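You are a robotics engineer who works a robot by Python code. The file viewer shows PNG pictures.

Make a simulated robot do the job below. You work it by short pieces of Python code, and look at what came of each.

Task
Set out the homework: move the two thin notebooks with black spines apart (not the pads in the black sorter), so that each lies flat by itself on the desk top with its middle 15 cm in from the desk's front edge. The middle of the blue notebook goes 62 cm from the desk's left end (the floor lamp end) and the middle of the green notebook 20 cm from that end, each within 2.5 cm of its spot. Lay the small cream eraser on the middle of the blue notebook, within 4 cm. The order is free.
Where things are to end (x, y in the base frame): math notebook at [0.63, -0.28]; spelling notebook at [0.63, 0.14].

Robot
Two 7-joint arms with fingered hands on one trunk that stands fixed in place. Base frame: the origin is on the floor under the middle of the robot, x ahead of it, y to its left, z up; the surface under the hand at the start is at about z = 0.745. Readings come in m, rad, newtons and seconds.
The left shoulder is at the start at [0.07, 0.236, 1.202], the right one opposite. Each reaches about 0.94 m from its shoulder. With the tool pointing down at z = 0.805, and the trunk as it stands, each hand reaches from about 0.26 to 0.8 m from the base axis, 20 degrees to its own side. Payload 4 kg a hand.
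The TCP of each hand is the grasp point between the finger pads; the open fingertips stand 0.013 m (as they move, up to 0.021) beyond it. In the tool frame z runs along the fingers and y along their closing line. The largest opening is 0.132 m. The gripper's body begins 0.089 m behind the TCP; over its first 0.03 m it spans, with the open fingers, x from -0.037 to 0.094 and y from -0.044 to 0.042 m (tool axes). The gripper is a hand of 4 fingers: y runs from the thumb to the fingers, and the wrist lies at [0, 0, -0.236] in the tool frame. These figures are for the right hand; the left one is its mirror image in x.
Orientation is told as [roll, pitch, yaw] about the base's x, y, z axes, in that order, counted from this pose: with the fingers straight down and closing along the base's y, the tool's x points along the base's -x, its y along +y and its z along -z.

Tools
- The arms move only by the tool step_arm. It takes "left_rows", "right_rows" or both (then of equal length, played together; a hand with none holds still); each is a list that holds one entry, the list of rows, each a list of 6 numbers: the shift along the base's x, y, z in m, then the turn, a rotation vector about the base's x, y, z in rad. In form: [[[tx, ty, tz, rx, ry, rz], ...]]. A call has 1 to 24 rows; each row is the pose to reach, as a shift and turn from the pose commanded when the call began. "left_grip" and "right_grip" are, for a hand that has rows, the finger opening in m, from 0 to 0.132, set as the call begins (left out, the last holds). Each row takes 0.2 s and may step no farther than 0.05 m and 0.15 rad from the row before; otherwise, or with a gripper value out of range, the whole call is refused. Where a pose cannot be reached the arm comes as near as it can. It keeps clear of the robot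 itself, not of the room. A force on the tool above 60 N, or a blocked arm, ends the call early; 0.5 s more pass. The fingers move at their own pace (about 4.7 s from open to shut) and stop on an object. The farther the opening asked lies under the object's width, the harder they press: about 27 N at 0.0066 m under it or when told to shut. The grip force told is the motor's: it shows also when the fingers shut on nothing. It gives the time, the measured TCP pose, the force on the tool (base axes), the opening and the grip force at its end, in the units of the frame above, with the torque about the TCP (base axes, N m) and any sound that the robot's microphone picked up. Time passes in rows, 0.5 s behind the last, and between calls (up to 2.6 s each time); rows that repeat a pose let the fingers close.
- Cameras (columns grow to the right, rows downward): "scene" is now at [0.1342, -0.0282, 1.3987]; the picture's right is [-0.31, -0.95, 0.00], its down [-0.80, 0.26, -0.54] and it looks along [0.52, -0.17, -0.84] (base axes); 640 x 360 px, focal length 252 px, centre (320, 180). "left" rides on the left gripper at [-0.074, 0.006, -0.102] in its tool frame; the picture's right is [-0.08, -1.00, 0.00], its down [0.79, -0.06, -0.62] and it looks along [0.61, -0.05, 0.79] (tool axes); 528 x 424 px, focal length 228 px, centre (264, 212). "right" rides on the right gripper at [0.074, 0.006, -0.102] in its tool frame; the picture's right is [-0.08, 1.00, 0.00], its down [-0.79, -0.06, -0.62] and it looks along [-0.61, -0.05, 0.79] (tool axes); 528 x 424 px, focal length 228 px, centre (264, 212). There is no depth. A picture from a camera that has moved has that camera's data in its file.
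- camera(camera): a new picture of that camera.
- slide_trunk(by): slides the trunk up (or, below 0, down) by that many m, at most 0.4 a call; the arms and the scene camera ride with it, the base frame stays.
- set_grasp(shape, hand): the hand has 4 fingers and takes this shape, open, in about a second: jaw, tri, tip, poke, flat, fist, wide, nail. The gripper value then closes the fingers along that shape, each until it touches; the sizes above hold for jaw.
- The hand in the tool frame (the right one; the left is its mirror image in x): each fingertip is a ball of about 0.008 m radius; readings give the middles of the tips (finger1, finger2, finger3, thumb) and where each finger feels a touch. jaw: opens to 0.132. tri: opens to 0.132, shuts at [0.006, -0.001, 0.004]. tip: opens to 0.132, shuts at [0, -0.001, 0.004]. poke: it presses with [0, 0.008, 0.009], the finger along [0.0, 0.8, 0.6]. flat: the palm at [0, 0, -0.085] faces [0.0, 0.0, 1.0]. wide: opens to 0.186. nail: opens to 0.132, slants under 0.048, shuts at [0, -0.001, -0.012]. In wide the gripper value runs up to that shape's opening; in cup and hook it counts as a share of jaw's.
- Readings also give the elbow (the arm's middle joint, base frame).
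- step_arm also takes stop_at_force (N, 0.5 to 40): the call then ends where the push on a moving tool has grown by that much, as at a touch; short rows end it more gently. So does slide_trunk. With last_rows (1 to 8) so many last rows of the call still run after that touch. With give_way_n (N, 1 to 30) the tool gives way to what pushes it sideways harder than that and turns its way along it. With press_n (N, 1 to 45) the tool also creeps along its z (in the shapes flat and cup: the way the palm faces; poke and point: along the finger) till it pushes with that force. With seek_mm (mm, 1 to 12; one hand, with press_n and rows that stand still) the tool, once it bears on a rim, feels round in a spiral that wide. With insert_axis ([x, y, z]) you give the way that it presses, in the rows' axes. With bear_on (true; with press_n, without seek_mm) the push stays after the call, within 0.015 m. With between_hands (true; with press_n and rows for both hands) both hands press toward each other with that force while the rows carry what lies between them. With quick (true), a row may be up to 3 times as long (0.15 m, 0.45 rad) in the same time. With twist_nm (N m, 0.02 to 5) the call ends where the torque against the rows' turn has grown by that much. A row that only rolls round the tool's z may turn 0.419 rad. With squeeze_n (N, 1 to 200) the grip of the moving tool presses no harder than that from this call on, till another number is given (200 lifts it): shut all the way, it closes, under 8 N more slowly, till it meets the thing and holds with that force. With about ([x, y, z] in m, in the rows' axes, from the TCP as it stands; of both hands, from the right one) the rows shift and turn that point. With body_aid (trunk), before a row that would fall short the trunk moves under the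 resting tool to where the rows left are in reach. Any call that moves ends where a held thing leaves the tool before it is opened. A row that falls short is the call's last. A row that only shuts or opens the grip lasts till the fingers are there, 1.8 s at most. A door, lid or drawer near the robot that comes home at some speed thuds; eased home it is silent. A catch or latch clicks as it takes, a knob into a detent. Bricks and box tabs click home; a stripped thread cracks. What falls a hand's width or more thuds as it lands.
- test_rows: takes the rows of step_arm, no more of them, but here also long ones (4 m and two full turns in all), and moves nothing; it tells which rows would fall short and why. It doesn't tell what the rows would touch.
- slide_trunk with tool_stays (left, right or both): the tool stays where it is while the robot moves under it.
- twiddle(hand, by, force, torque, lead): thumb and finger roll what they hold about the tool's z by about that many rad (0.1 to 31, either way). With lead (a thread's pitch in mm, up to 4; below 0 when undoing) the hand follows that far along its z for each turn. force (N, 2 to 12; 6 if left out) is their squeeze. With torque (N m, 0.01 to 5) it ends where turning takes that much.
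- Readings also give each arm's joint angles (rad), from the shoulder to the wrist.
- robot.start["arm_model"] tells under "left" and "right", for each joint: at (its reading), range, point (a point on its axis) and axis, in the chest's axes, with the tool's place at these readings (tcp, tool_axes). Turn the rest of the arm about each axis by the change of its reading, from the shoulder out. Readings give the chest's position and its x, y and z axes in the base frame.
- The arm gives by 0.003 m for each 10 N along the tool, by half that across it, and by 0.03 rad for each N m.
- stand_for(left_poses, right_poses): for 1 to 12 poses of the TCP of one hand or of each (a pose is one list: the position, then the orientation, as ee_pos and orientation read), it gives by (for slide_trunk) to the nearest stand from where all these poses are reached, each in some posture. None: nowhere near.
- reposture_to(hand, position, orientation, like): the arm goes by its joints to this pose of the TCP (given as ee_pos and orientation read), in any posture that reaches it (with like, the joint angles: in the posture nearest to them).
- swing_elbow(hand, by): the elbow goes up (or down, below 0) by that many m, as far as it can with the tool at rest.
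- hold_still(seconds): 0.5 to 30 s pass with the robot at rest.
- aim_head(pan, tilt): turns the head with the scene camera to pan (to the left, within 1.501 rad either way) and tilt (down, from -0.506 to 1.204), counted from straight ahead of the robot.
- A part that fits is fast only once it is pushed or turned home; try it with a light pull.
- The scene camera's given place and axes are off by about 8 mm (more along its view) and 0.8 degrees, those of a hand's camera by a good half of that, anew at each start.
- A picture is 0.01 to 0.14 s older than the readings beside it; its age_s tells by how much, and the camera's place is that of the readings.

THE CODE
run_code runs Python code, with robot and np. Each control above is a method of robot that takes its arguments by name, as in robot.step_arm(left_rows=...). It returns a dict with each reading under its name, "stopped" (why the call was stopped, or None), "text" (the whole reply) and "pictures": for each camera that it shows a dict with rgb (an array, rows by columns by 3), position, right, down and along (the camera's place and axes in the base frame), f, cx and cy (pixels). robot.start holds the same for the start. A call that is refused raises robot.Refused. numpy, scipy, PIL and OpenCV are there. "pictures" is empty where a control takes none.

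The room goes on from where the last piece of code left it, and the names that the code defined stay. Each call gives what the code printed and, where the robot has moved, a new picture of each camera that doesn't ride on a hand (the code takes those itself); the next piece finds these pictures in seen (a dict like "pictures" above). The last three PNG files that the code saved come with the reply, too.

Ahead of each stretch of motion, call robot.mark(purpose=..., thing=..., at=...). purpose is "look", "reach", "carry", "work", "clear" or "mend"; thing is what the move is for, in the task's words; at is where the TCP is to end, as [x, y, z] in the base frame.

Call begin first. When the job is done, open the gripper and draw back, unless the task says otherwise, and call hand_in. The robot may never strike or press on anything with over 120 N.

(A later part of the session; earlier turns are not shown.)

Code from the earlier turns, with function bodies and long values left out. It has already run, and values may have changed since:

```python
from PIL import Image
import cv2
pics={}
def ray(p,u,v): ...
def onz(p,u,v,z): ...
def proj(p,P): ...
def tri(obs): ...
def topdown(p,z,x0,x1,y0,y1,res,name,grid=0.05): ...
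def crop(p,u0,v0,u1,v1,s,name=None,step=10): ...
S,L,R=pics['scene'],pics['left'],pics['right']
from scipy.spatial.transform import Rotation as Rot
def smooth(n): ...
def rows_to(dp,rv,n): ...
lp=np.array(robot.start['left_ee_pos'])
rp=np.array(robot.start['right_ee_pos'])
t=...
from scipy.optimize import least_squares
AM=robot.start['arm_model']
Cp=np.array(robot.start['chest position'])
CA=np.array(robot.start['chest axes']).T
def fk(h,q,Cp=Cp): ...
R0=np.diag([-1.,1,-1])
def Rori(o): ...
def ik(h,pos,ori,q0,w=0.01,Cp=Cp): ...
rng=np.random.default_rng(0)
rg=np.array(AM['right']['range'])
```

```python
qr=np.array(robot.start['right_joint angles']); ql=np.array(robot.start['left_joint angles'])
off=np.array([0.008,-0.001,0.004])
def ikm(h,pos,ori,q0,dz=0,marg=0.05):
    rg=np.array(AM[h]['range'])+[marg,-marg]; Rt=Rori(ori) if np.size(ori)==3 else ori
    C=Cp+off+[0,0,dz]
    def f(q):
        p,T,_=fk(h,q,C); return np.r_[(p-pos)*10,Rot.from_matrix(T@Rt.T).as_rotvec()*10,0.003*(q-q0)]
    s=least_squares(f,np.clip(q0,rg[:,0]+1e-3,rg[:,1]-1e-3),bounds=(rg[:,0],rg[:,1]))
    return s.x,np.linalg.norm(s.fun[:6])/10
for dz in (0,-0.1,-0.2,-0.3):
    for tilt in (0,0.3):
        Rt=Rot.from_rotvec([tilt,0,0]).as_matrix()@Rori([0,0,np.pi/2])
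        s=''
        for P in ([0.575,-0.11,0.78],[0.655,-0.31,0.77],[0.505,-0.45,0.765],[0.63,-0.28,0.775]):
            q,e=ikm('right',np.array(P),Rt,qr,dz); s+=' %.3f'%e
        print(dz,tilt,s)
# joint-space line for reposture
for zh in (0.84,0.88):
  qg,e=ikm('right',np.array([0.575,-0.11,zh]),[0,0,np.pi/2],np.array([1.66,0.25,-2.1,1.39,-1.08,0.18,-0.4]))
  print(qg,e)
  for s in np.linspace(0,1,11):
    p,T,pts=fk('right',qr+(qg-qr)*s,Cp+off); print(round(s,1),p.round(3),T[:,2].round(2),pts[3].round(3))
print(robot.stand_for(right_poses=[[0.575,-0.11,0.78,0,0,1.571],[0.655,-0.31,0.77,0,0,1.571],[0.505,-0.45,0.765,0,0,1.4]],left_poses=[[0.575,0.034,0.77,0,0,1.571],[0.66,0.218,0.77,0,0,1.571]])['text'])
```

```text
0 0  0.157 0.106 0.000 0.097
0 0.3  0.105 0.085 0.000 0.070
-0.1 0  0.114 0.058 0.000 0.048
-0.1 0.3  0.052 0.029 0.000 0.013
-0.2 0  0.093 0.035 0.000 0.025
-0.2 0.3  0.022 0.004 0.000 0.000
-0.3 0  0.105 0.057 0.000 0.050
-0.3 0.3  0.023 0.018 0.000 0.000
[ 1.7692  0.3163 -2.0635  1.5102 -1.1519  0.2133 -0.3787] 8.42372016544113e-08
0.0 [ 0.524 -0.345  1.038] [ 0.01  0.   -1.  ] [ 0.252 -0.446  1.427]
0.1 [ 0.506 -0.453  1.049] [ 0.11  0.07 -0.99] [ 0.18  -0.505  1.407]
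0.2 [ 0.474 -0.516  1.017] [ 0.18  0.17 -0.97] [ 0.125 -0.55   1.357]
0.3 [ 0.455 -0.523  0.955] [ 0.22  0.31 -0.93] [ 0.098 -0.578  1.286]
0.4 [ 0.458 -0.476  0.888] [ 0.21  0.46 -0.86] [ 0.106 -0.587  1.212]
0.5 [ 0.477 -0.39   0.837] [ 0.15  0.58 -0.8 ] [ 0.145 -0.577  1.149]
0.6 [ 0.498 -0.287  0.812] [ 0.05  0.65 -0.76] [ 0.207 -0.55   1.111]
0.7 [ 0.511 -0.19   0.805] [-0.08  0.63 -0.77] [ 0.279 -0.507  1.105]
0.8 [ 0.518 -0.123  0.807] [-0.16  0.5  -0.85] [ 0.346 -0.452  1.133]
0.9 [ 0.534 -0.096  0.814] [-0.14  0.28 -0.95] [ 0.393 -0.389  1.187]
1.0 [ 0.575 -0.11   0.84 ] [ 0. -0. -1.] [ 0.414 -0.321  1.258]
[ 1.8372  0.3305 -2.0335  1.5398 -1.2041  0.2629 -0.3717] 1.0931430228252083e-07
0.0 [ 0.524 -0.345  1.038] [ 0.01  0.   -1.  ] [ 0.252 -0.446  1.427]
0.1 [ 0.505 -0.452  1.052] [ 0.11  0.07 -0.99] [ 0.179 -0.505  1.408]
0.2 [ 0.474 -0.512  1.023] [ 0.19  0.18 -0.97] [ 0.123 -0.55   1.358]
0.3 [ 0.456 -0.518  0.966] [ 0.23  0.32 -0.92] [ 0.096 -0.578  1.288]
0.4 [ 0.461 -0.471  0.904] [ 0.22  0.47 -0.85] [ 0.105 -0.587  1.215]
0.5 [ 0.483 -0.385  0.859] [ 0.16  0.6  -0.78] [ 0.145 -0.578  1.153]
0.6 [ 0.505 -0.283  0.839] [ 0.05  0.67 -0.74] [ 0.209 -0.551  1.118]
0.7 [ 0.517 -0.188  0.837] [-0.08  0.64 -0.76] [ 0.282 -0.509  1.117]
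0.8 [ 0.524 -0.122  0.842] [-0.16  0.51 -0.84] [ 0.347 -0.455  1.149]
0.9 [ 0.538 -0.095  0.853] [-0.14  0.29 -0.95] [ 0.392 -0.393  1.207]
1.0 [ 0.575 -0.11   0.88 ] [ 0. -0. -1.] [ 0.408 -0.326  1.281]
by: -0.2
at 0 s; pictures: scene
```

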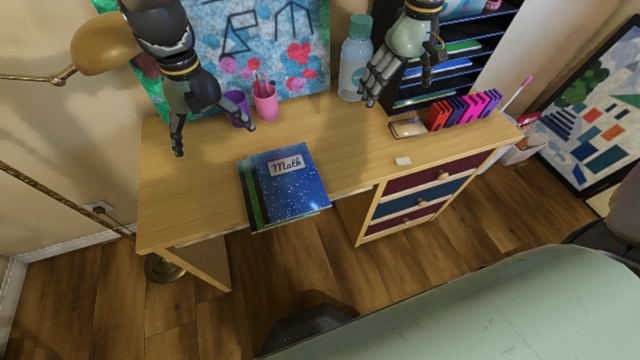

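```python
for P in [[0.575,-0.11,0.78,0,0,1.571],[0.655,-0.31,0.77,0,0,1.571],[0.505,-0.45,0.765,0,0,1.4],[0.63,-0.28,0.77,0,0,1.571]]:
    print(P,robot.stand_for(right_poses=[P])['text'],ikm('right',np.array(P[:3]),P[3:],np.array([1.66,0.4,-2.1,1.39,-1.08,0.18,-0.4])))
for P in [[0.575,0.034,0.77,0,0,1.571],[0.66,0.218,0.77,0,0,1.571]]:
    print(P,robot.stand_for(left_poses=[P])['text'],ikm('left',np.array(P[:3]),P[3:],ql+[0,0,0,0,0,0,1.57]))
tipsR=np.array([[0.023,0.074,0.005],[-0.023,0.074,0.005],[0,-0.076,0.004],[0.094,0,-0.1]])
qg,e=ikm('right',np.array([0.575,-0.115,0.90]),[0,0,np.pi/2],np.array([1.85,0.3,-2.1,1.5,-1.1,0.3,-0.4]))
print(qg)
for s in np.linspace(0,1,11):
    p,T,pts=fk('right',qr+(qg-qr)*s,Cp+off); W=p+tipsR@T.T; print(round(s,1),p.round(3),'min',W.min(0).round(3),'max',W.max(0).round(3))
```

```text
[0.575, -0.11, 0.78, 0, 0, 1.571] by: 0.0 (array([ 1.6551,  0.2895, -2.0933,  1.435 , -1.0861,  0.1449, -0.4113]), np.float64(1.9428788381181095e-08))
[0.655, -0.31, 0.77, 0, 0, 1.571] by: -0.2 (array([ 1.6594,  0.4524, -2.3044,  1.0687, -0.9733,  0.3864, -0.8648]), np.float64(3.8303482262242753e-07))
[0.505, -0.45, 0.765, 0, 0, 1.4] by: 0.0 (array([ 1.7708,  1.0431, -2.2978,  1.5929, -1.0155,  0.0885, -0.8623]), np.float64(2.9969264975574596e-07))
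[0.63, -0.28, 0.77, 0, 0, 1.571] by: -0.1 (array([ 1.6727,  0.49  , -2.2442,  1.23  , -0.9992,  0.2831, -0.7786]), np.float64(1.9382479967057834e-07))
[0.575, 0.034, 0.77, 0, 0, 1.571] by: -0.1 (array([ 1.6737,  0.0857, -2.1878,  1.3318, -0.9969,  0.2361, -0.287 ]), np.float64(2.015639379001136e-07))
[0.66, 0.218, 0.77, 0, 0, 1.571] by: -0.2 (array([ 1.6813,  0.2891, -2.363 ,  1.0843, -0.9132,  0.4267, -0.6717]), np.float64(4.59763047844382e-07))
[ 1.9134  0.3298 -2.0877  1.5681 -1.1699  0.3245 -0.3514]
0.0 [ 0.524 -0.345  1.038] min [ 0.429 -0.421  1.033] max [ 0.547 -0.271  1.138]
0.1 [ 0.504 -0.451  1.053] min [ 0.401 -0.525  1.043] max [ 0.539 -0.374  1.143]
0.2 [ 0.473 -0.509  1.026] min [ 0.365 -0.58   1.004] max [ 0.513 -0.432  1.109]
0.3 [ 0.457 -0.511  0.97 ] min [ 0.344 -0.578  0.936] max [ 0.496 -0.437  1.048]
0.4 [ 0.464 -0.461  0.911] min [ 0.351 -0.523  0.868] max [ 0.496 -0.391  0.982]
0.5 [ 0.487 -0.373  0.871] min [ 0.378 -0.432  0.821] max [ 0.504 -0.311  0.93 ]
0.6 [ 0.508 -0.27   0.855] min [ 0.415 -0.358  0.803] max [ 0.533 -0.21   0.905]
0.7 [ 0.519 -0.176  0.856] min [ 0.451 -0.288  0.809] max [ 0.563 -0.119  0.903]
0.8 [ 0.523 -0.113  0.862] min [ 0.45  -0.236  0.826] max [ 0.584 -0.063  0.911]
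0.9 [ 0.537 -0.093  0.871] min [ 0.46  -0.21   0.851] max [ 0.609 -0.054  0.942]
1.0 [ 0.575 -0.115  0.9  ] min [ 0.501 -0.209  0.895] max [ 0.651 -0.092  1.   ]
at 0 s; pictures: scene
```

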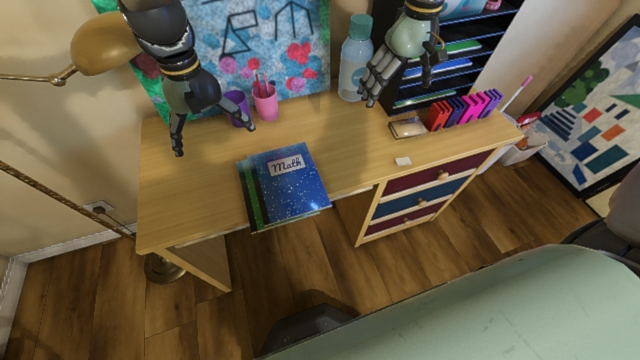

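```python
def show(r,hs=('left','right')):
    print('t',r['clock'],'stopped',r['stopped'])
    for h in hs:
        print(h,r[h+'_ee_pos'],r[h+'_orientation'],'F',r[h+'_contact_force'],'T',r[h+'_ft_torque'],'open',r[h+'_opening'],'grip',r[h+'_grip_force'])
        print('   q',r[h+'_joint angles'],'tips',r[h+'_fingertips'])
goal=[0.557,-0.115,0.94]
qg,e=ikm('right',np.array(goal),[0,0,np.pi/2],np.array([2.0,0.33,-2.1,1.6,-1.15,0.35,-0.35])); print(qg,e)
robot.mark(purpose='reach',thing='blue notebook',at=[0.557,-0.105,0.78])
r=robot.reposture_to(hand='right',position=goal,orientation=[0,0,np.pi/2],like=[float(a) for a in qg])
print(r['text'])
```

```text
[ 2.0144  0.3557 -2.0841  1.6649 -1.1848  0.3802 -0.2952] 4.3616439479418745e-08
clock: 6.7
left_ee_pos: [0.5628, 0.0535, 0.9903]
left_orientation: [0.0, 0.0, 0.0]
left_contact_force: [0.7, 0.7, 0.4]
left_ft_torque: [0.02, 0.01, -0.03]
left_opening: 0.1318
left_grip_force: 0.0
left_shape: jaw
left_fingertips: [[-0.0229, 0.0736, 0.005], [0.0005, 0.0735, 0.0045], [0.0232, 0.0745, 0.0055], [-0.0004, -0.0758, 0.0043]]
left_joint angles: [2.073, 0.218, -2.023, 1.555, -1.241, 0.49, -1.834]
left_elbow: [0.3797, 0.2832, 1.3554]
right_ee_pos: [0.5571, -0.1154, 0.9402]
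right_orientation: [0.002, -0.004, 1.568]
right_contact_force: [-0.9, -0.2, -0.2]
right_ft_torque: [0.03, -0.02, -0.01]
right_opening: 0.1318
right_grip_force: 0.1
right_shape: jaw
right_fingertips: [[0.0232, 0.0741, 0.0049], [-0.0007, 0.0743, 0.0054], [-0.0233, 0.0735, 0.0056], [0.0007, -0.0751, 0.0048]]
right_joint angles: [2.0, 0.377, -2.059, 1.672, -1.204, 0.358, -0.302]
right_elbow: [0.3793, -0.3386, 1.3257]
trunk travel left (down, up): [-0.681, 0.259]
chest position: [0.0103, -0.0021, 1.2116]
chest axes: [[1.0, 0.0, -0.0084], [0.0, 1.0, 0.0011], [0.0084, -0.0011, 1.0]]
head pan, tilt: [-0.319, 0.986]
at 7 s; pictures: scene
```

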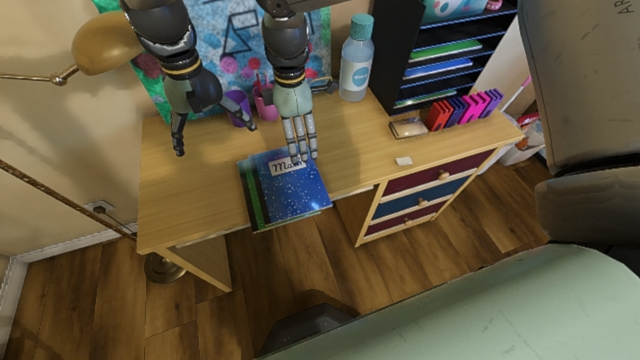

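```python
def cam(c): return robot.camera(camera=c)['pictures'][c]
S1=cam('scene'); R1=cam('right')
robot.mark(purpose='reach',thing='green notebook and blue notebook',at=[0.555,0.034,0.77])
r=robot.slide_trunk(by=-0.10); show(r)
r=robot.set_grasp(shape='tip',hand='left'); show(r)
S2=cam('scene'); R2=cam('right'); L2=cam('left')
Image.fromarray(S2['rgb']).resize((1920,1080),Image.LANCZOS).save('scene.png')
topdown(R1,0.757,0.38,0.78,-0.25,0.40,0.0006,'td_r.png')
topdown(L2,0.757,0.38,0.70,-0.25,0.40,0.0006,'td_l.png')
```

```text
t 8.5 stopped None
left [0.5602, 0.0541, 0.8911] [0.0, 0.0, 0.0] F [0.4, 0.0, -0.9] T [0.02, -0.01, -0.01] open 0.1318 grip 0.1
   q [2.075, 0.218, -2.025, 1.555, -1.239, 0.49, -1.833] tips [[-0.0229, 0.0736, 0.005], [0.0005, 0.0735, 0.0045], [0.0232, 0.0745, 0.0055], [-0.0004, -0.0758, 0.0043]]
right [0.5556, -0.1145, 0.8404] [0.002, -0.004, 1.568] F [0.7, 0.9, 0.0] T [0.03, -0.02, -0.02] open 0.1318 grip 0.0
   q [2.0, 0.374, -2.059, 1.665, -1.204, 0.361, -0.305] tips [[0.0232, 0.0741, 0.0049], [-0.0007, 0.0743, 0.0054], [-0.0233, 0.0735, 0.0056], [0.0007, -0.0751, 0.0048]]
t 9.4 stopped None
left [0.561, 0.0545, 0.8898] [0.0, 0.0, 0.0] F [-0.2, -0.8, 0.2] T [0.01, -0.03, 0.0] open 0.1319 grip 0.0
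   q [2.073, 0.216, -2.026, 1.555, -1.239, 0.49, -1.834] tips [[-0.0229, 0.0995, -0.0094], [0.0005, 0.0735, 0.0045], [0.0227, 0.0992, -0.0088], [0.0005, -0.0762, 0.0036]]
right [0.558, -0.1147, 0.8402] [0.002, -0.004, 1.568] F [0.0, 0.0, 0.1] T [0.01, -0.04, -0.02] open 0.1318 grip 0.1
   q [1.998, 0.374, -2.059, 1.665, -1.204, 0.361, -0.305] tips [[0.0232, 0.0741, 0.0049], [-0.0007, 0.0743, 0.0054], [-0.0233, 0.0735, 0.0056], [0.0007, -0.0751, 0.0048]]
at 9 s; pictures: scene, scene.png, td_r.png, td_l.png
```

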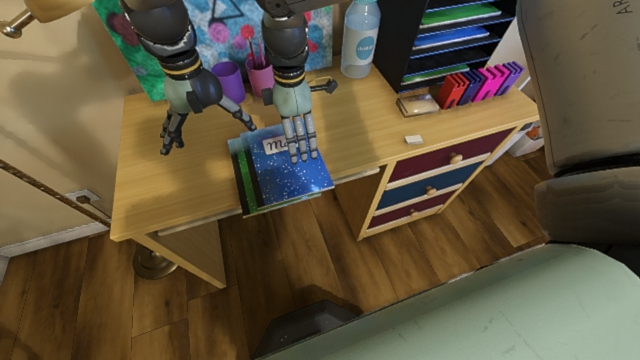

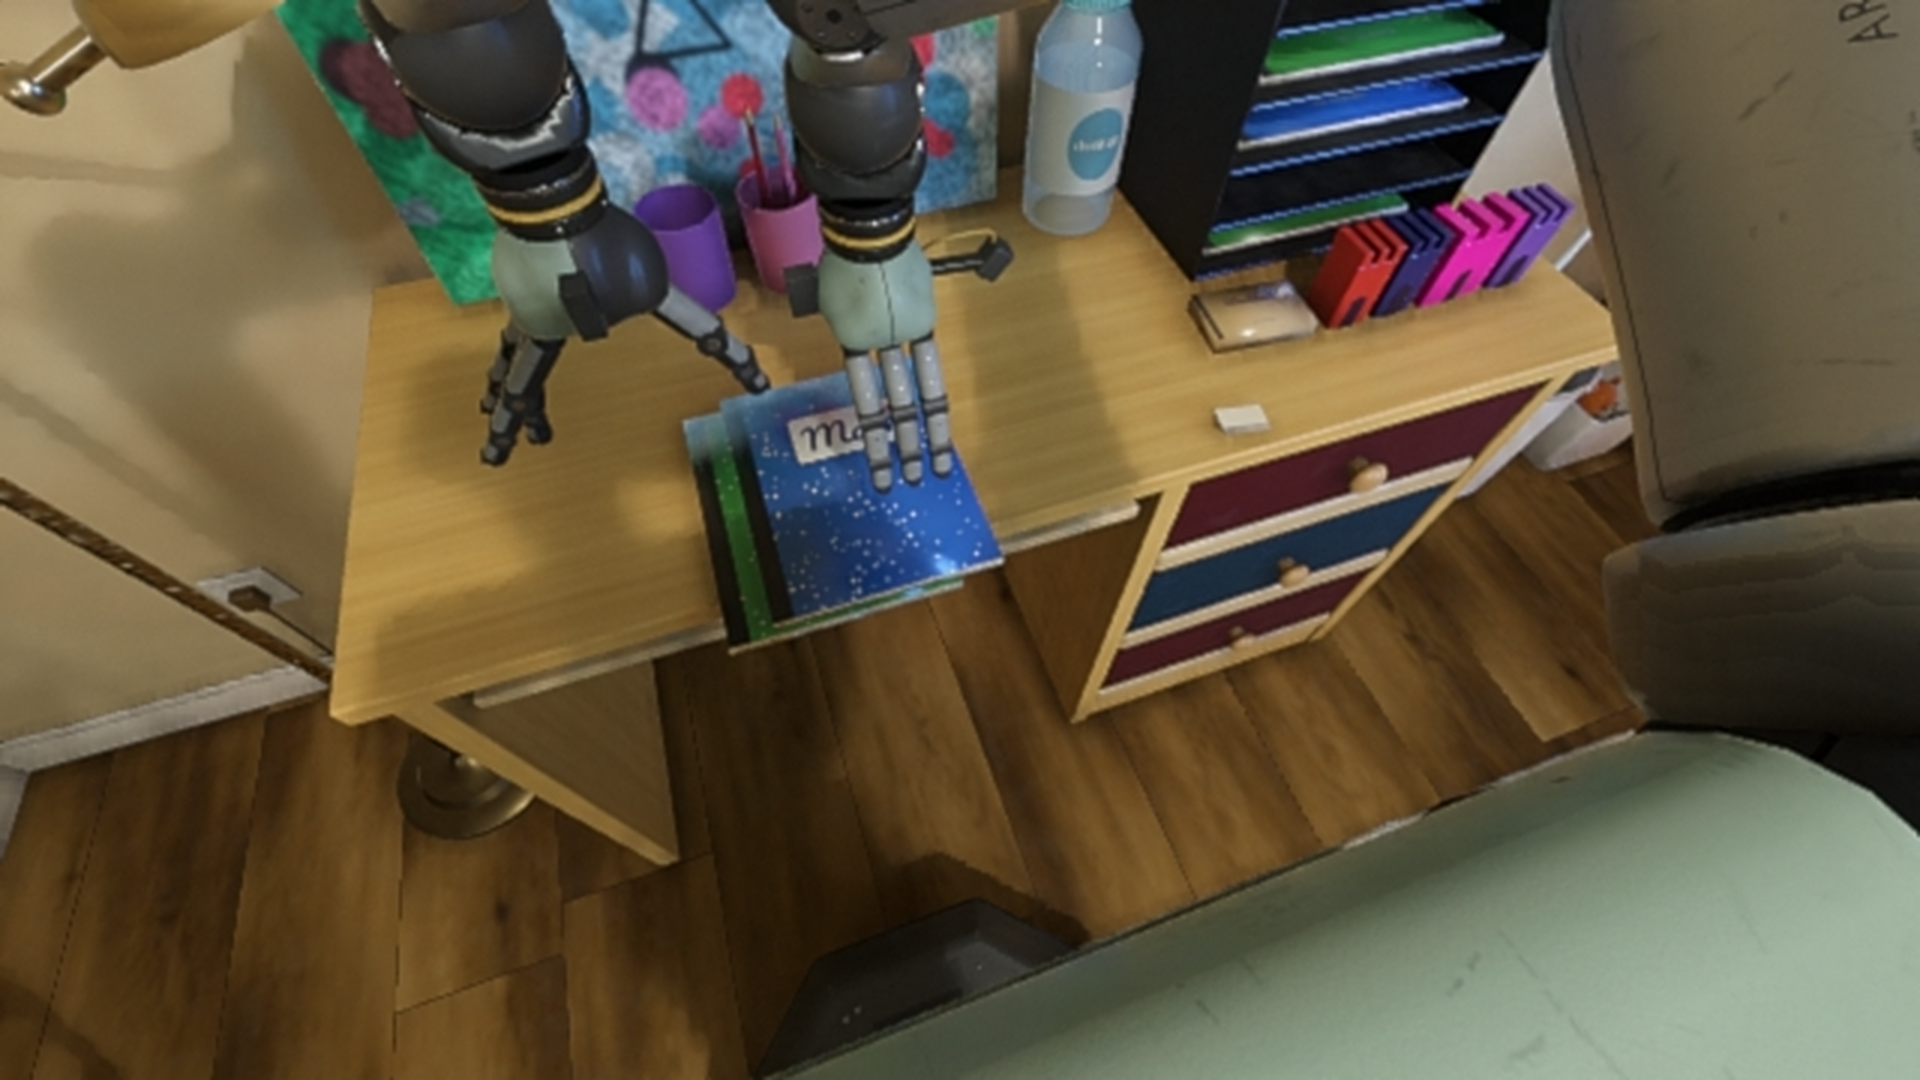

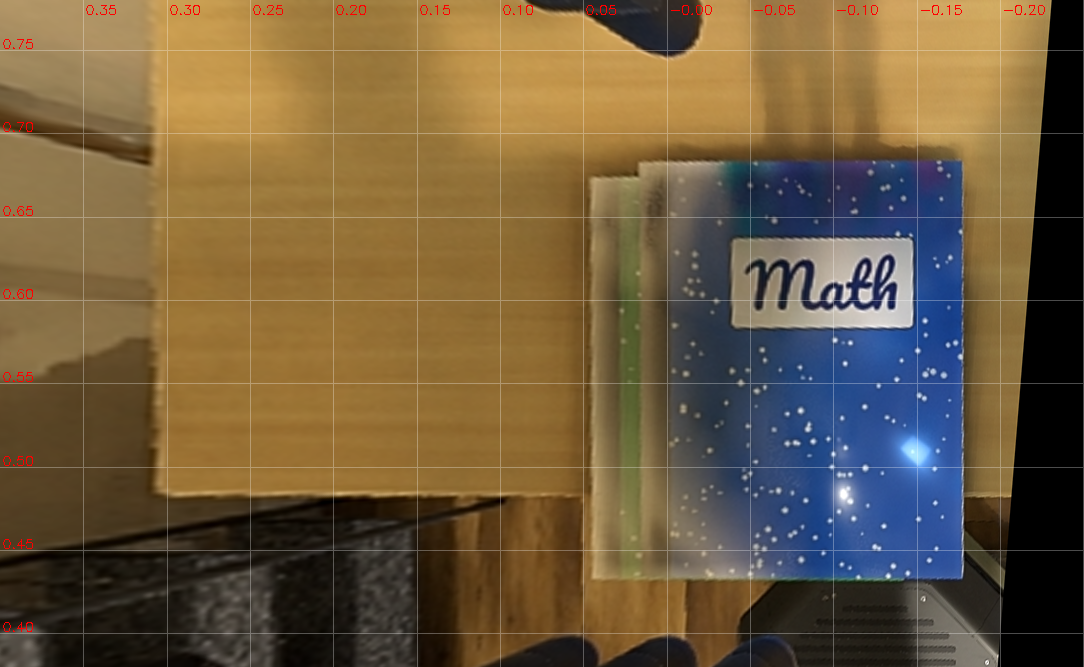

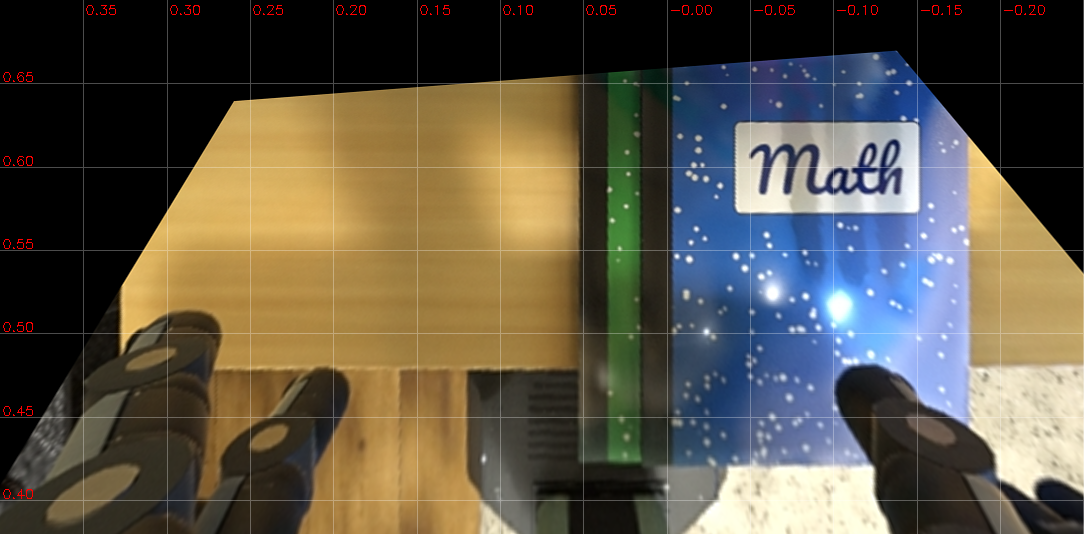

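```python
print('lamp joint',tri([(S,57,80),(S2,10.5,29.5)]))
print('shade low',tri([(S,90,75.5),(S2,45,22.5)]))
print('neck',tri([(S,75,68),(S2,30,14)]))
def pos(r,h): return np.array(r[h+'_ee_pos'])
def rv_to(r,h,ori): return (Rot.from_euler('xyz',ori)*Rot.from_euler('xyz',r[h+'_orientation']).inv()).as_rotvec()
lp,rp=pos(r,'left'),pos(r,'right')
rvl=rv_to(r,'left',[0,0,np.pi/2]); rvr=np.zeros(3)
Lw=[[0.555,0.035,0.78],[0.555,0.035,0.77],[0.555,0.035,0.77],[0.64,0.219,0.77]]
Rw=[[0.557,-0.112,0.79],[0.557,-0.112,0.778],[0.635,-0.311,0.77],[0.505,-0.45,0.76]]
t=robot.test_rows(left_rows=[[list(np.r_[np.array(w)-lp,rvl]) for w in Lw]],right_rows=[[list(np.r_[np.array(w)-rp,rvr]) for w in Rw]])
print(t['text'])
q,e=ikm('left',np.array([0.64,0.219,0.77]),[0,0,np.pi/2],np.array([1.9,0.3,-2.1,1.4,-1.1,0.45,-0.6]),-0.1)
print(q,e,fk('left',q,Cp+off+[0,0,-0.1])[2])
```

```text
lamp joint (array([0.7472, 0.3492, 1.07  ]), [array([ 0.4, -0.1]), array([-0.5,  0.2])])
shade low (array([0.7085, 0.2706, 1.088 ]), [array([-0.6,  0.3]), array([ 0.8, -0.2])])
neck (array([0.7408, 0.2994, 1.0911]), [array([ 0.2, -0.1]), array([-0.2,  0.1])])
every row is in reach
left fingertips at the last pose, as now bent (base frame): [[0.54, 0.242, 0.778], [0.565, 0.219, 0.764], [0.54, 0.196, 0.778], [0.715, 0.219, 0.767]]
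right fingertips at the last pose, as now bent (base frame): [[0.43, -0.473, 0.755], [0.43, -0.45, 0.755], [0.43, -0.427, 0.755], [0.579, -0.45, 0.756]]
[ 1.8653  0.4091 -2.2388  1.303  -1.1051  0.4003 -0.6731] 5.725696259498878e-08 [array([0.0791, 0.1583, 1.1055]), array([0.0791, 0.2315, 1.1055]), array([0.1706, 0.273 , 1.1332]), array([0.3991, 0.3471, 1.1823]), array([0.6161, 0.1999, 1.0786]), array([0.6401, 0.2189, 1.0063]), array([0.64  , 0.219 , 0.9513])]
at 9 s; pictures: scene
```

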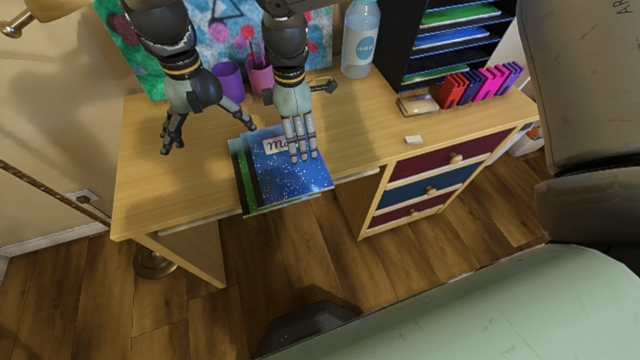

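```python
for u,v in [(90,75.5),(105,70),(120,64),(133,58),(140,52)]: print('S0 rim',onz(S,u,v,1.088))
for u,v in [(45,22.5),(60,17),(75,11),(90,4)]: print('S2 rim',onz(S2,u,v,1.088))
def onx(p,u,v,x):
    o,d=ray(p,u,v); return o+d*(x-o[0])/d[0]
for u,v in [(70,47),(80,25),(100,14),(120,12)]: print('top',onx(S,u,v,0.74))
th,ph=np.meshgrid(np.linspace(0,2*np.pi,40),np.linspace(0,np.pi/2,10))
shade=np.stack([0.74+0.06*np.cos(th)*np.cos(ph),0.205+0.10*np.sin(th)*np.cos(ph),1.085+0.075*np.sin(ph)],-1).reshape(-1,3)
rod=np.array([[0.745,y,1.07] for y in np.linspace(0.3,0.65,20)])
lamp=np.r_[shade,rod]
im=np.array(Image.fromarray(S['rgb'][:180,:320]).resize((1280,720),Image.BICUBIC))
for uv in proj(S,lamp): cv2.circle(im,(int(uv[0]*4),int(uv[1]*4)),1,(255,0,0),-1)
pts=fk('left',ql,Cp+off)[2]
for P in pts[3:]:
    uv=proj(S,P); d=(P-S['position'])@S['along']; cv2.circle(im,(int(uv[0]*4),int(uv[1]*4)),int(0.05/d*252*4),(0,255,255),1)
Image.fromarray(im).save('a.png')
def clear(q,dz=-0.1):
    p,T,pts=fk('left',q,Cp+off+[0,0,dz]); ch=pts[3:]+[p]
    X=np.concatenate([np.linspace(a,b,15) for a,b in zip(ch[:-1],ch[1:])])
    return np.linalg.norm(X[:,None]-lamp[None],axis=-1).min(),pts[3],pts[4]
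for tilt in (0,0.3,0.45,0.55):
    Rt=Rot.from_rotvec([-tilt,0,0]).as_matrix()@Rori([0,0,np.pi/2])
    q=np.array([2.0,0.25,-2.05,1.5,-1.2,0.45,-0.3])
    for P in ([0.537,0.035,0.77],[0.578,0.127,0.77],[0.62,0.219,0.77],[0.58,0.23,0.83]):
        q,e=ikm('left',np.array(P),Rt,q,-0.1); print(tilt,P,q.round(2),round(e,3),clear(q))
```

```text
S0 rim [0.7091 0.2695 1.088 ]
S0 rim [0.7199 0.2432 1.088 ]
S0 rim [0.733 0.216 1.088]
S0 rim [0.7481 0.1917 1.088 ]
S0 rim [0.768  0.1787 1.088 ]
S2 rim [0.708  0.2717 1.088 ]
S2 rim [0.7216 0.252  1.088 ]
S2 rim [0.738  0.2316 1.088 ]
S2 rim [0.7597 0.2108 1.088 ]
top [0.74   0.2788 1.1313]
top [0.74   0.2373 1.1651]
top [0.74   0.1953 1.1779]
top [0.74   0.1623 1.1768]
0 [0.537, 0.035, 0.77] [ 1.86  0.19 -2.06  1.62 -1.12  0.27 -0.16] 0.0 (np.float64(0.20250165123941546), array([0.415 , 0.2712, 1.1906]), array([0.5166, 0.0317, 1.0821]))
0 [0.578, 0.127, 0.77] [ 1.89  0.35 -2.16  1.57 -1.1   0.3  -0.37] 0.0 (np.float64(0.13182402076096245), array([0.4029, 0.3264, 1.1941]), array([0.5563, 0.1186, 1.0813]))
0 [0.62, 0.219, 0.77] [ 1.9   0.45 -2.27  1.42 -1.07  0.38 -0.61] 0.0 (np.float64(0.08172868095833125), array([0.3916, 0.3597, 1.1928]), array([0.5963, 0.2025, 1.0794]))
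0 [0.58, 0.23, 0.83] [ 2.06  0.56 -2.23  1.63 -1.16  0.38 -0.55] 0.0 (np.float64(0.1032523773011417), array([0.3598, 0.3955, 1.232 ]), array([0.5551, 0.2146, 1.1392]))
0.3 [0.537, 0.035, 0.77] [ 1.8   0.46 -2.01  1.74 -0.91  0.23 -0.25] 0.0 (np.float64(0.17048091887361605), array([0.3982, 0.3592, 1.165 ]), array([0.52  , 0.1233, 1.0702]))
0.3 [0.578, 0.127, 0.77] [ 1.83  0.59 -2.09  1.63 -0.91  0.34 -0.48] 0.0 (np.float64(0.12432862794389209), array([0.3766, 0.4025, 1.1682]), array([0.5548, 0.2073, 1.0701]))
0.3 [0.62, 0.219, 0.77] [ 1.85  0.65 -2.19  1.43 -0.92  0.49 -0.71] 0.0 (np.float64(0.10071618521336186), array([0.3652, 0.4205, 1.1693]), array([0.592 , 0.2863, 1.0691]))
0.3 [0.58, 0.23, 0.83] [ 2.    0.77 -2.17  1.63 -1.02  0.48 -0.67] 0.0 (np.float64(0.12038249169356244), array([0.3286, 0.4557, 1.2014]), array([0.5513, 0.2989, 1.1288]))
0.45 [0.537, 0.035, 0.77] [ 1.75  0.57 -1.99  1.77 -0.8   0.24 -0.32] 0.0 (np.float64(0.16592924176847965), array([0.3844, 0.3952, 1.1467]), array([0.5194, 0.1658, 1.054 ]))
0.45 [0.578, 0.127, 0.77] [ 1.78  0.69 -2.07  1.64 -0.81  0.39 -0.53] 0.0 (np.float64(0.13289047830220335), array([0.3613, 0.4314, 1.1511]), array([0.5523, 0.2478, 1.0548]))
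0.45 [0.62, 0.219, 0.77] [ 1.81  0.72 -2.17  1.41 -0.83  0.58 -0.75] 0.0 (np.float64(0.12146241049517444), array([0.3529, 0.442 , 1.1545]), array([0.5887, 0.324 , 1.0548]))
0.45 [0.58, 0.23, 0.83] [ 1.96  0.86 -2.15  1.62 -0.94  0.56 -0.71] 0.0 (np.float64(0.13704972140756744), array([0.3139, 0.4771, 1.1844]), array([0.5484, 0.3371, 1.1145]))
0.55 [0.537, 0.035, 0.77] [ 1.71  0.64 -1.98  1.78 -0.72  0.26 -0.36] 0.0 (np.float64(0.16816630441279937), array([0.3741, 0.4157, 1.1332]), array([0.5183, 0.1921, 1.0399]))
0.55 [0.578, 0.127, 0.77] [ 1.75  0.75 -2.05  1.64 -0.74  0.43 -0.57] 0.0 (np.float64(0.14335548811261892), array([0.3513, 0.4471, 1.139 ]), array([0.5501, 0.2726, 1.0415]))
0.55 [0.62, 0.219, 0.77] [ 1.78  0.77 -2.16  1.39 -0.77  0.65 -0.77] 0.0 (np.float64(0.13866528124892988), array([0.3456, 0.4532, 1.144 ]), array([0.5861, 0.3472, 1.0421]))
0.55 [0.58, 0.23, 0.83] [ 1.93  0.91 -2.14  1.6  -0.88  0.62 -0.74] 0.0 (np.float64(0.15094860588813266), array([0.3052, 0.4884, 1.173 ]), array([0.5462, 0.3606, 1.102 ]))
at 9 s; pictures: a.png
```

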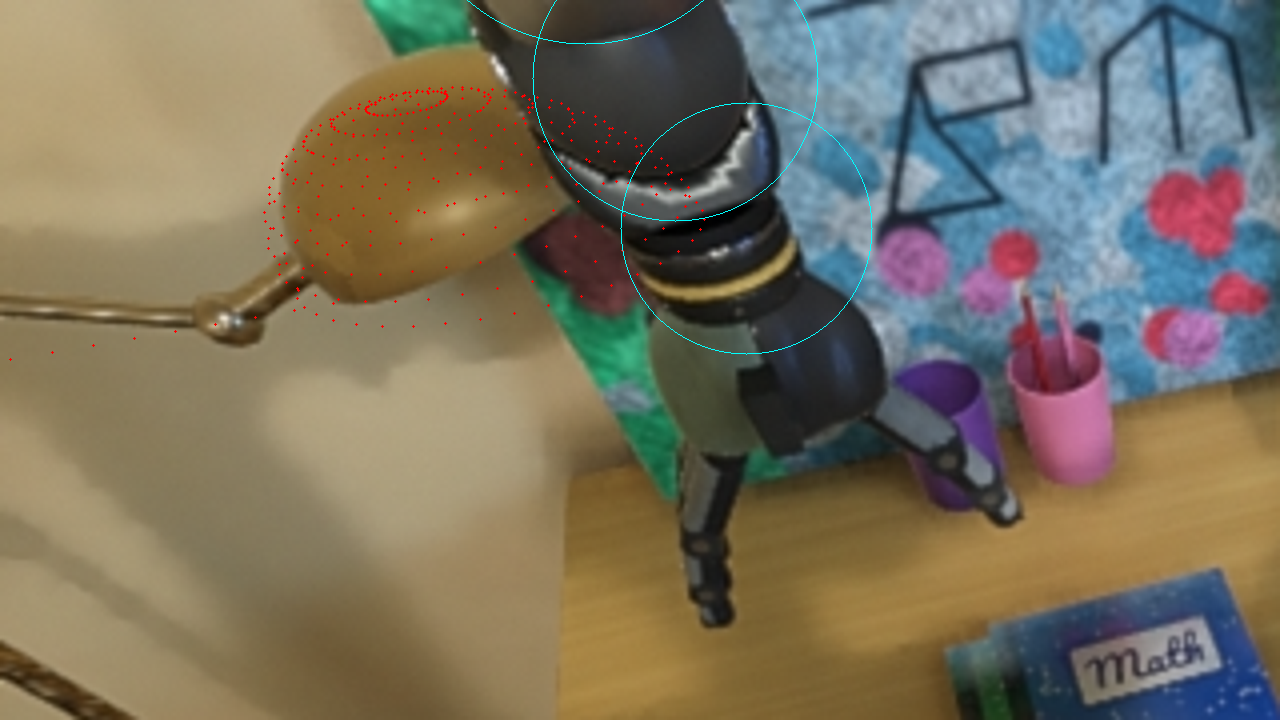

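```python
def trap(n,a=0.25):
    t=(np.arange(n)+0.5)/n; v=np.minimum(1,np.minimum(t,1-t)/a); return np.cumsum(v)/v.sum()
def line(dp,rv,n,a=0.25):
    return [[[float(x) for x in np.r_[np.array(dp)*s,np.array(rv)*s]] for s in trap(n,a)]]
oriL=(Rot.from_rotvec([-0.4,0,0])*Rot.from_euler('z',np.pi/2)).as_euler('xyz')
robot.mark(purpose='reach',thing='green notebook (left hand) and blue notebook (right hand)',at=[0.542,0.041,0.772])
r=robot.step_arm(left_rows=line(np.array([0.542,0.041,0.786])-pos(r,'left'),rv_to(r,'left',oriL),16),left_grip=0.072,
                 right_rows=line(np.array([0.557,-0.102,0.790])-pos(r,'right'),[0,0,0],16),right_grip=0.088)
show(r)
def tips(r,h): return pos(r,h)+np.array(r[h+'_fingertips'])@Rori(r[h+'_orientation']).T
print(tips(r,'left'),tips(r,'right'))
L3=cam('left');R3=cam('right')
def big(p,name,s=2): Image.fromarray(p['rgb']).resize((p['rgb'].shape[1]*s,p['rgb'].shape[0]*s),Image.LANCZOS).save(name)
big(L3,'left.png');big(R3,'right.png')
topdown(L3,0.752,0.40,0.70,-0.2,0.15,0.0004,'td_l.png')
```

```text
t 13.7 stopped None
left [0.542, 0.0405, 0.7857] [-0.001, 0.4, 1.572] F [-0.6, -0.3, -0.8] T [0.01, 0.05, 0.01] open 0.0727 grip 0.0
   q [1.632, 0.574, -1.742, 1.733, -1.054, 0.175, -0.375] tips [[-0.0233, 0.1034, -0.0122], [-0.0002, 0.044, 0.0048], [0.0227, 0.1031, -0.0118], [-0.0003, -0.0458, 0.0034]]
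right [0.5555, -0.102, 0.7901] [0.002, -0.004, 1.568] F [0.2, -0.4, -0.2] T [0.01, -0.03, -0.05] open 0.086 grip 0.0
   q [1.908, 0.342, -2.075, 1.642, -1.155, 0.283, -0.286] tips [[0.0225, 0.0509, 0.0051], [0.0005, 0.0511, 0.0051], [-0.0232, 0.0513, 0.0051], [-0.0007, -0.0531, 0.0034]]
[[0.4386 0.0665 0.7878]
 [0.498  0.0387 0.7812]
 [0.4389 0.024  0.8053]
 [0.5878 0.0395 0.7825]] [[ 0.5045 -0.1243  0.785 ]
 [ 0.5044 -0.1023  0.7851]
 [ 0.5043 -0.0786  0.7852]
 [ 0.6086 -0.1014  0.7866]]
at 14 s; pictures: scene, left.png, right.png, td_l.png
```

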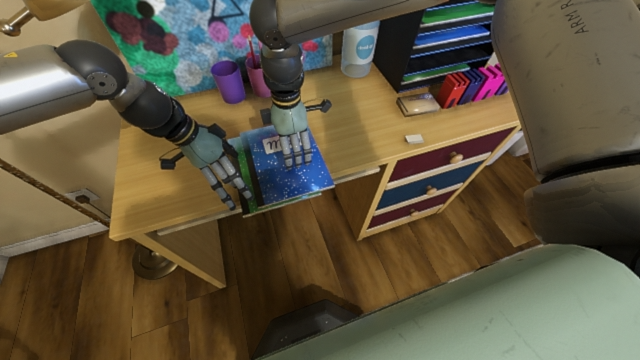

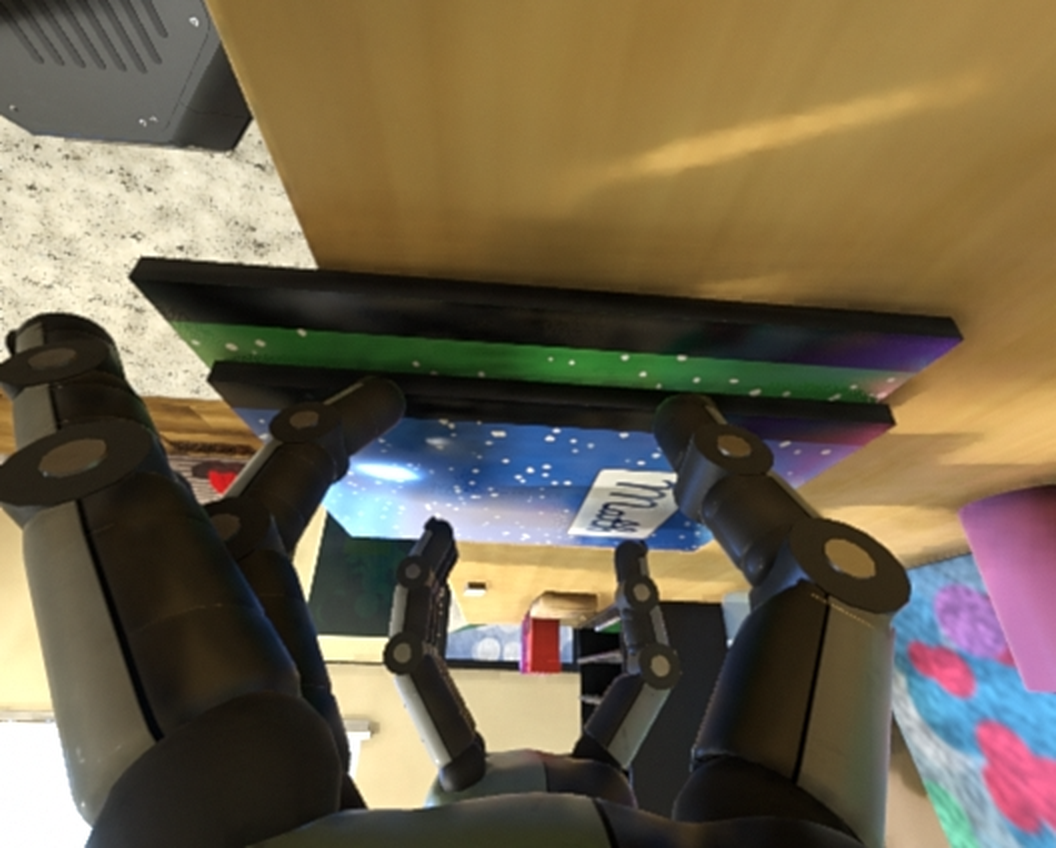

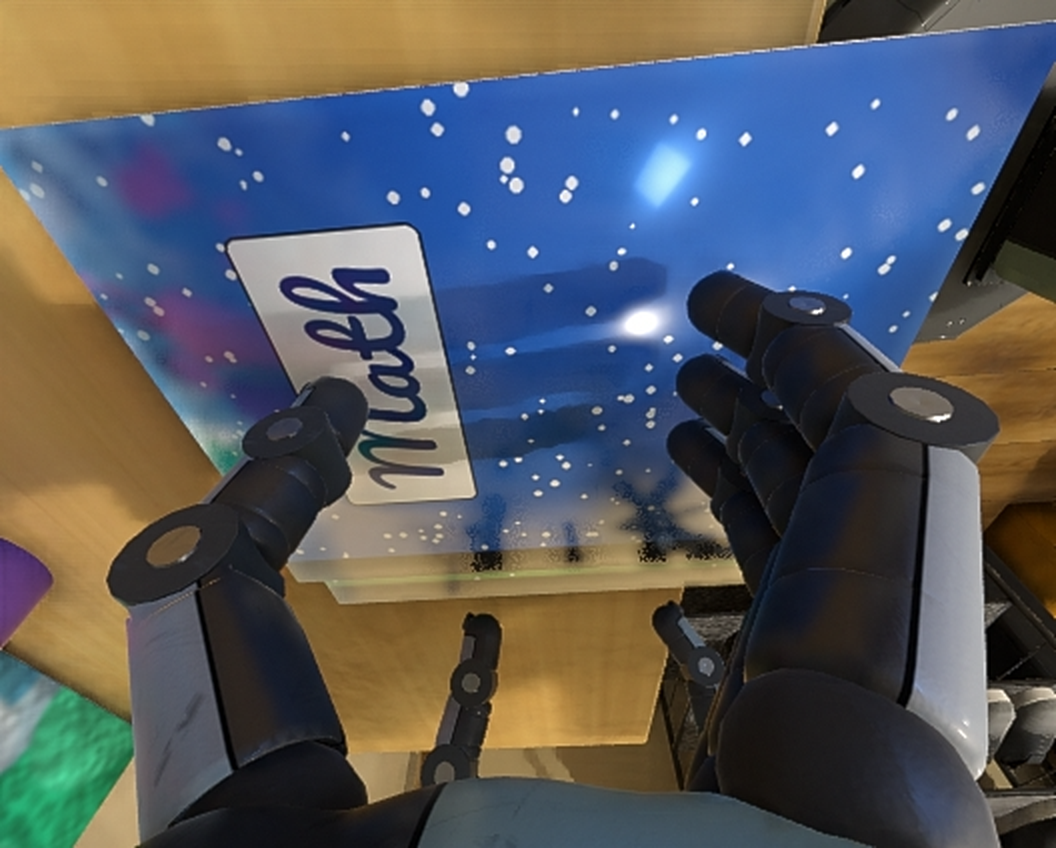

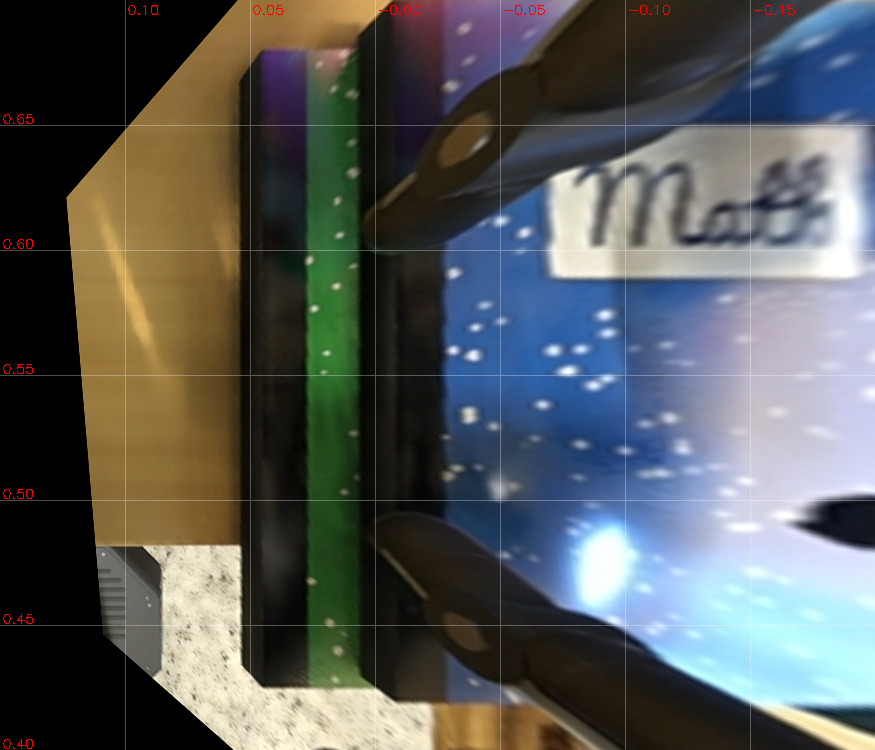

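```python
print(tri([(L3,64.5,138),(L,258,189.5)]), tri([(L3,481.5,169.5),(R,482.3,162.6)]))
robot.mark(purpose='work',thing='press lightly on the green notebook and the blue notebook',at=[0.543,0.036,0.766])
lr=[[0.001*min(1,(i+1)/2),-0.005*min(1,(i+1)/2),0,0,0.014*min(1,(i+1)/2),0] for i in range(9)]
rr=[[0,0,0,0,0.014*min(1,(i+1)/2),0] for i in range(9)]
r=robot.step_arm(left_rows=[lr],right_rows=[rr],press_n=6,insert_axis=[0,0,-1],bear_on=True)
print(r['text']); print(tips(r,'left'),tips(r,'right'))
L4=cam('left');R4=cam('right');big(L4,'left.png');big(R4,'right.png')
```

```text
(array([0.4274, 0.0508, 0.7573]), [array([-7.7, -0. ]), array([ 0.8, -1.7])]) (array([0.6699, 0.0505, 0.7554]), [array([-5.7, -1.9]), array([0.7, 1.4])])
clock: 15.9
left_ee_pos: [0.5423, 0.0354, 0.7679]
left_orientation: [0.005, 0.403, 1.577]
left_contact_force: [-1.6, 0.6, 7.0]
left_mean force: [-0.2, 0.46, 2.65]
left_still pressing with: 6
left_ft_torque: [0.03, -0.18, 0.01]
left_opening: 0.0721
left_grip_force: 0.0
left_shape: tip
left_fingertips: [[-0.0233, 0.1034, -0.0122], [-0.0002, 0.044, 0.0048], [0.0227, 0.1031, -0.0118], [0.0006, -0.045, 0.0041]]
left_touch: [-, [-0.0061, 0.0462, 0.0138], -, [-0.0052, -0.051, 0.0129]]
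left_joint angles: [1.595, 0.557, -1.752, 1.702, -1.03, 0.161, -0.394]
left_elbow: [0.3801, 0.395, 1.1001]
right_ee_pos: [0.5574, -0.1027, 0.777]
right_orientation: [0.014, -0.005, 1.566]
right_contact_force: [-0.1, -0.4, 7.8]
right_mean force: [0.42, -0.29, 2.97]
right_still pressing with: 6
right_ft_torque: [-0.07, 0.03, 0.02]
right_opening: 0.0875
right_grip_force: 0.0
right_shape: jaw
right_fingertips: [[0.0225, 0.0516, 0.0052], [0.0001, 0.0519, 0.0043], [-0.0226, 0.0518, 0.0047], [0.0006, -0.0532, 0.0035]]
right_touch: [[0.0243, 0.0548, 0.0134], [0.0015, 0.0554, 0.014], [-0.0209, 0.0549, 0.014], [0.0014, -0.0589, 0.0128]]
right_joint angles: [1.876, 0.328, -2.087, 1.607, -1.145, 0.281, -0.302]
right_elbow: [0.3959, -0.3214, 1.1855]
left joints allow a turn about the tool's z of: [2.967, -3.491]
right joints allow a turn about the tool's z of: [3.316, -2.793]
trunk travel left (down, up): [-0.581, 0.359]
chest position: [0.0069, -0.0006, 1.1074]
chest axes: [[1.0, 0.0, -0.0068], [0.0, 1.0, 0.0004], [0.0068, -0.0004, 1.0]]
head pan, tilt: [-0.319, 0.986]
[[0.4388 0.0612 0.7705]
 [0.4983 0.0335 0.7636]
 [0.4394 0.0187 0.7881]
 [0.5873 0.0334 0.7642]] [[ 0.5056 -0.1249  0.7724]
 [ 0.5054 -0.1025  0.7734]
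 [ 0.5056 -0.0798  0.7731]
 [ 0.6105 -0.1035  0.7728]]
at 16 s; pictures: scene, left.png, right.png
```

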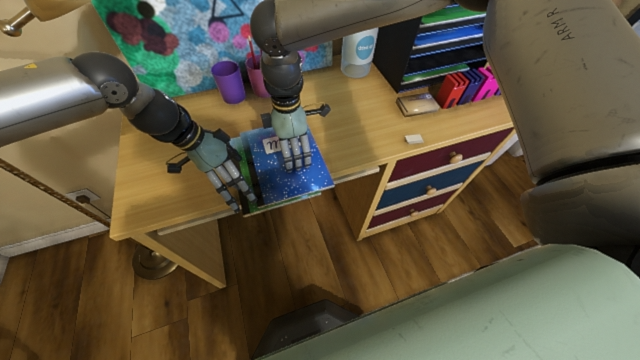

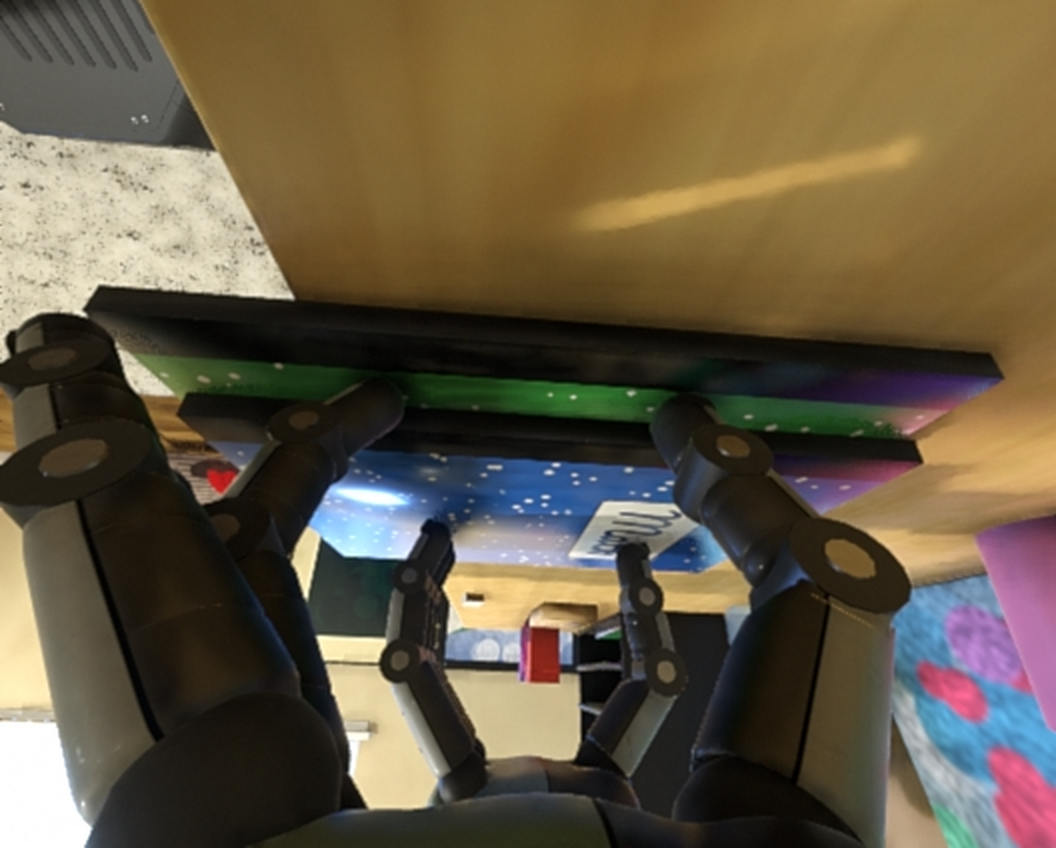

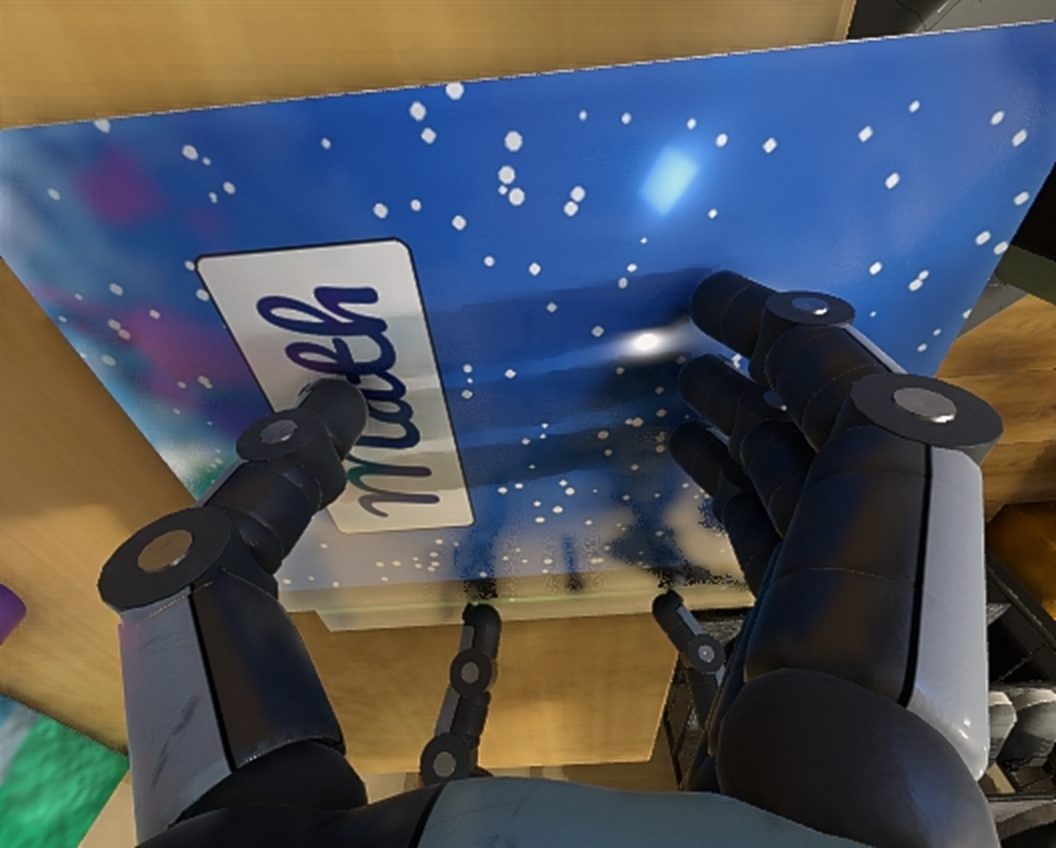

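```python
dB=np.array([0.074,-0.198,0]); rp0=pos(r,'right')
robot.mark(purpose='carry',thing='blue notebook',at=[0.631,-0.301,0.768])
r=robot.step_arm(right_rows=line(dB*0.3,[0,0,0],8,0.2),press_n=6,insert_axis=[0,0,-1],bear_on=True)
show(r); print(r['right_touch'])
L5=cam('left');R5=cam('right');big(L5,'left.png');big(R5,'right.png')
```

```text
t 18.1 stopped None
left [0.5423, 0.0352, 0.7679] [0.005, 0.405, 1.577] F [0.0, 0.0, 6.7] T [0.0, -0.14, 0.0] open 0.072 grip 0.2
   q [1.597, 0.557, -1.752, 1.702, -1.03, 0.161, -0.394] tips [[-0.0233, 0.1034, -0.0122], [-0.0002, 0.044, 0.0048], [0.0227, 0.1031, -0.0118], [0.0006, -0.045, 0.0041]]
right [0.5792, -0.1606, 0.7781] [0.008, -0.005, 1.57] F [0.3, 2.0, 5.9] T [0.03, -0.12, 0.07] open 0.089 grip 0.1
   q [1.89, 0.424, -2.136, 1.571, -1.14, 0.293, -0.443] tips [[0.0225, 0.0516, 0.0052], [0.0001, 0.0519, 0.0043], [-0.0226, 0.0518, 0.0047], [-0.0005, -0.0534, 0.004]]
[None, [-0.0014, 0.0543, 0.0146], [-0.0244, 0.0553, 0.0143], [-0.0013, -0.0595, 0.0135]]
at 18 s; pictures: scene, left.png, right.png
```

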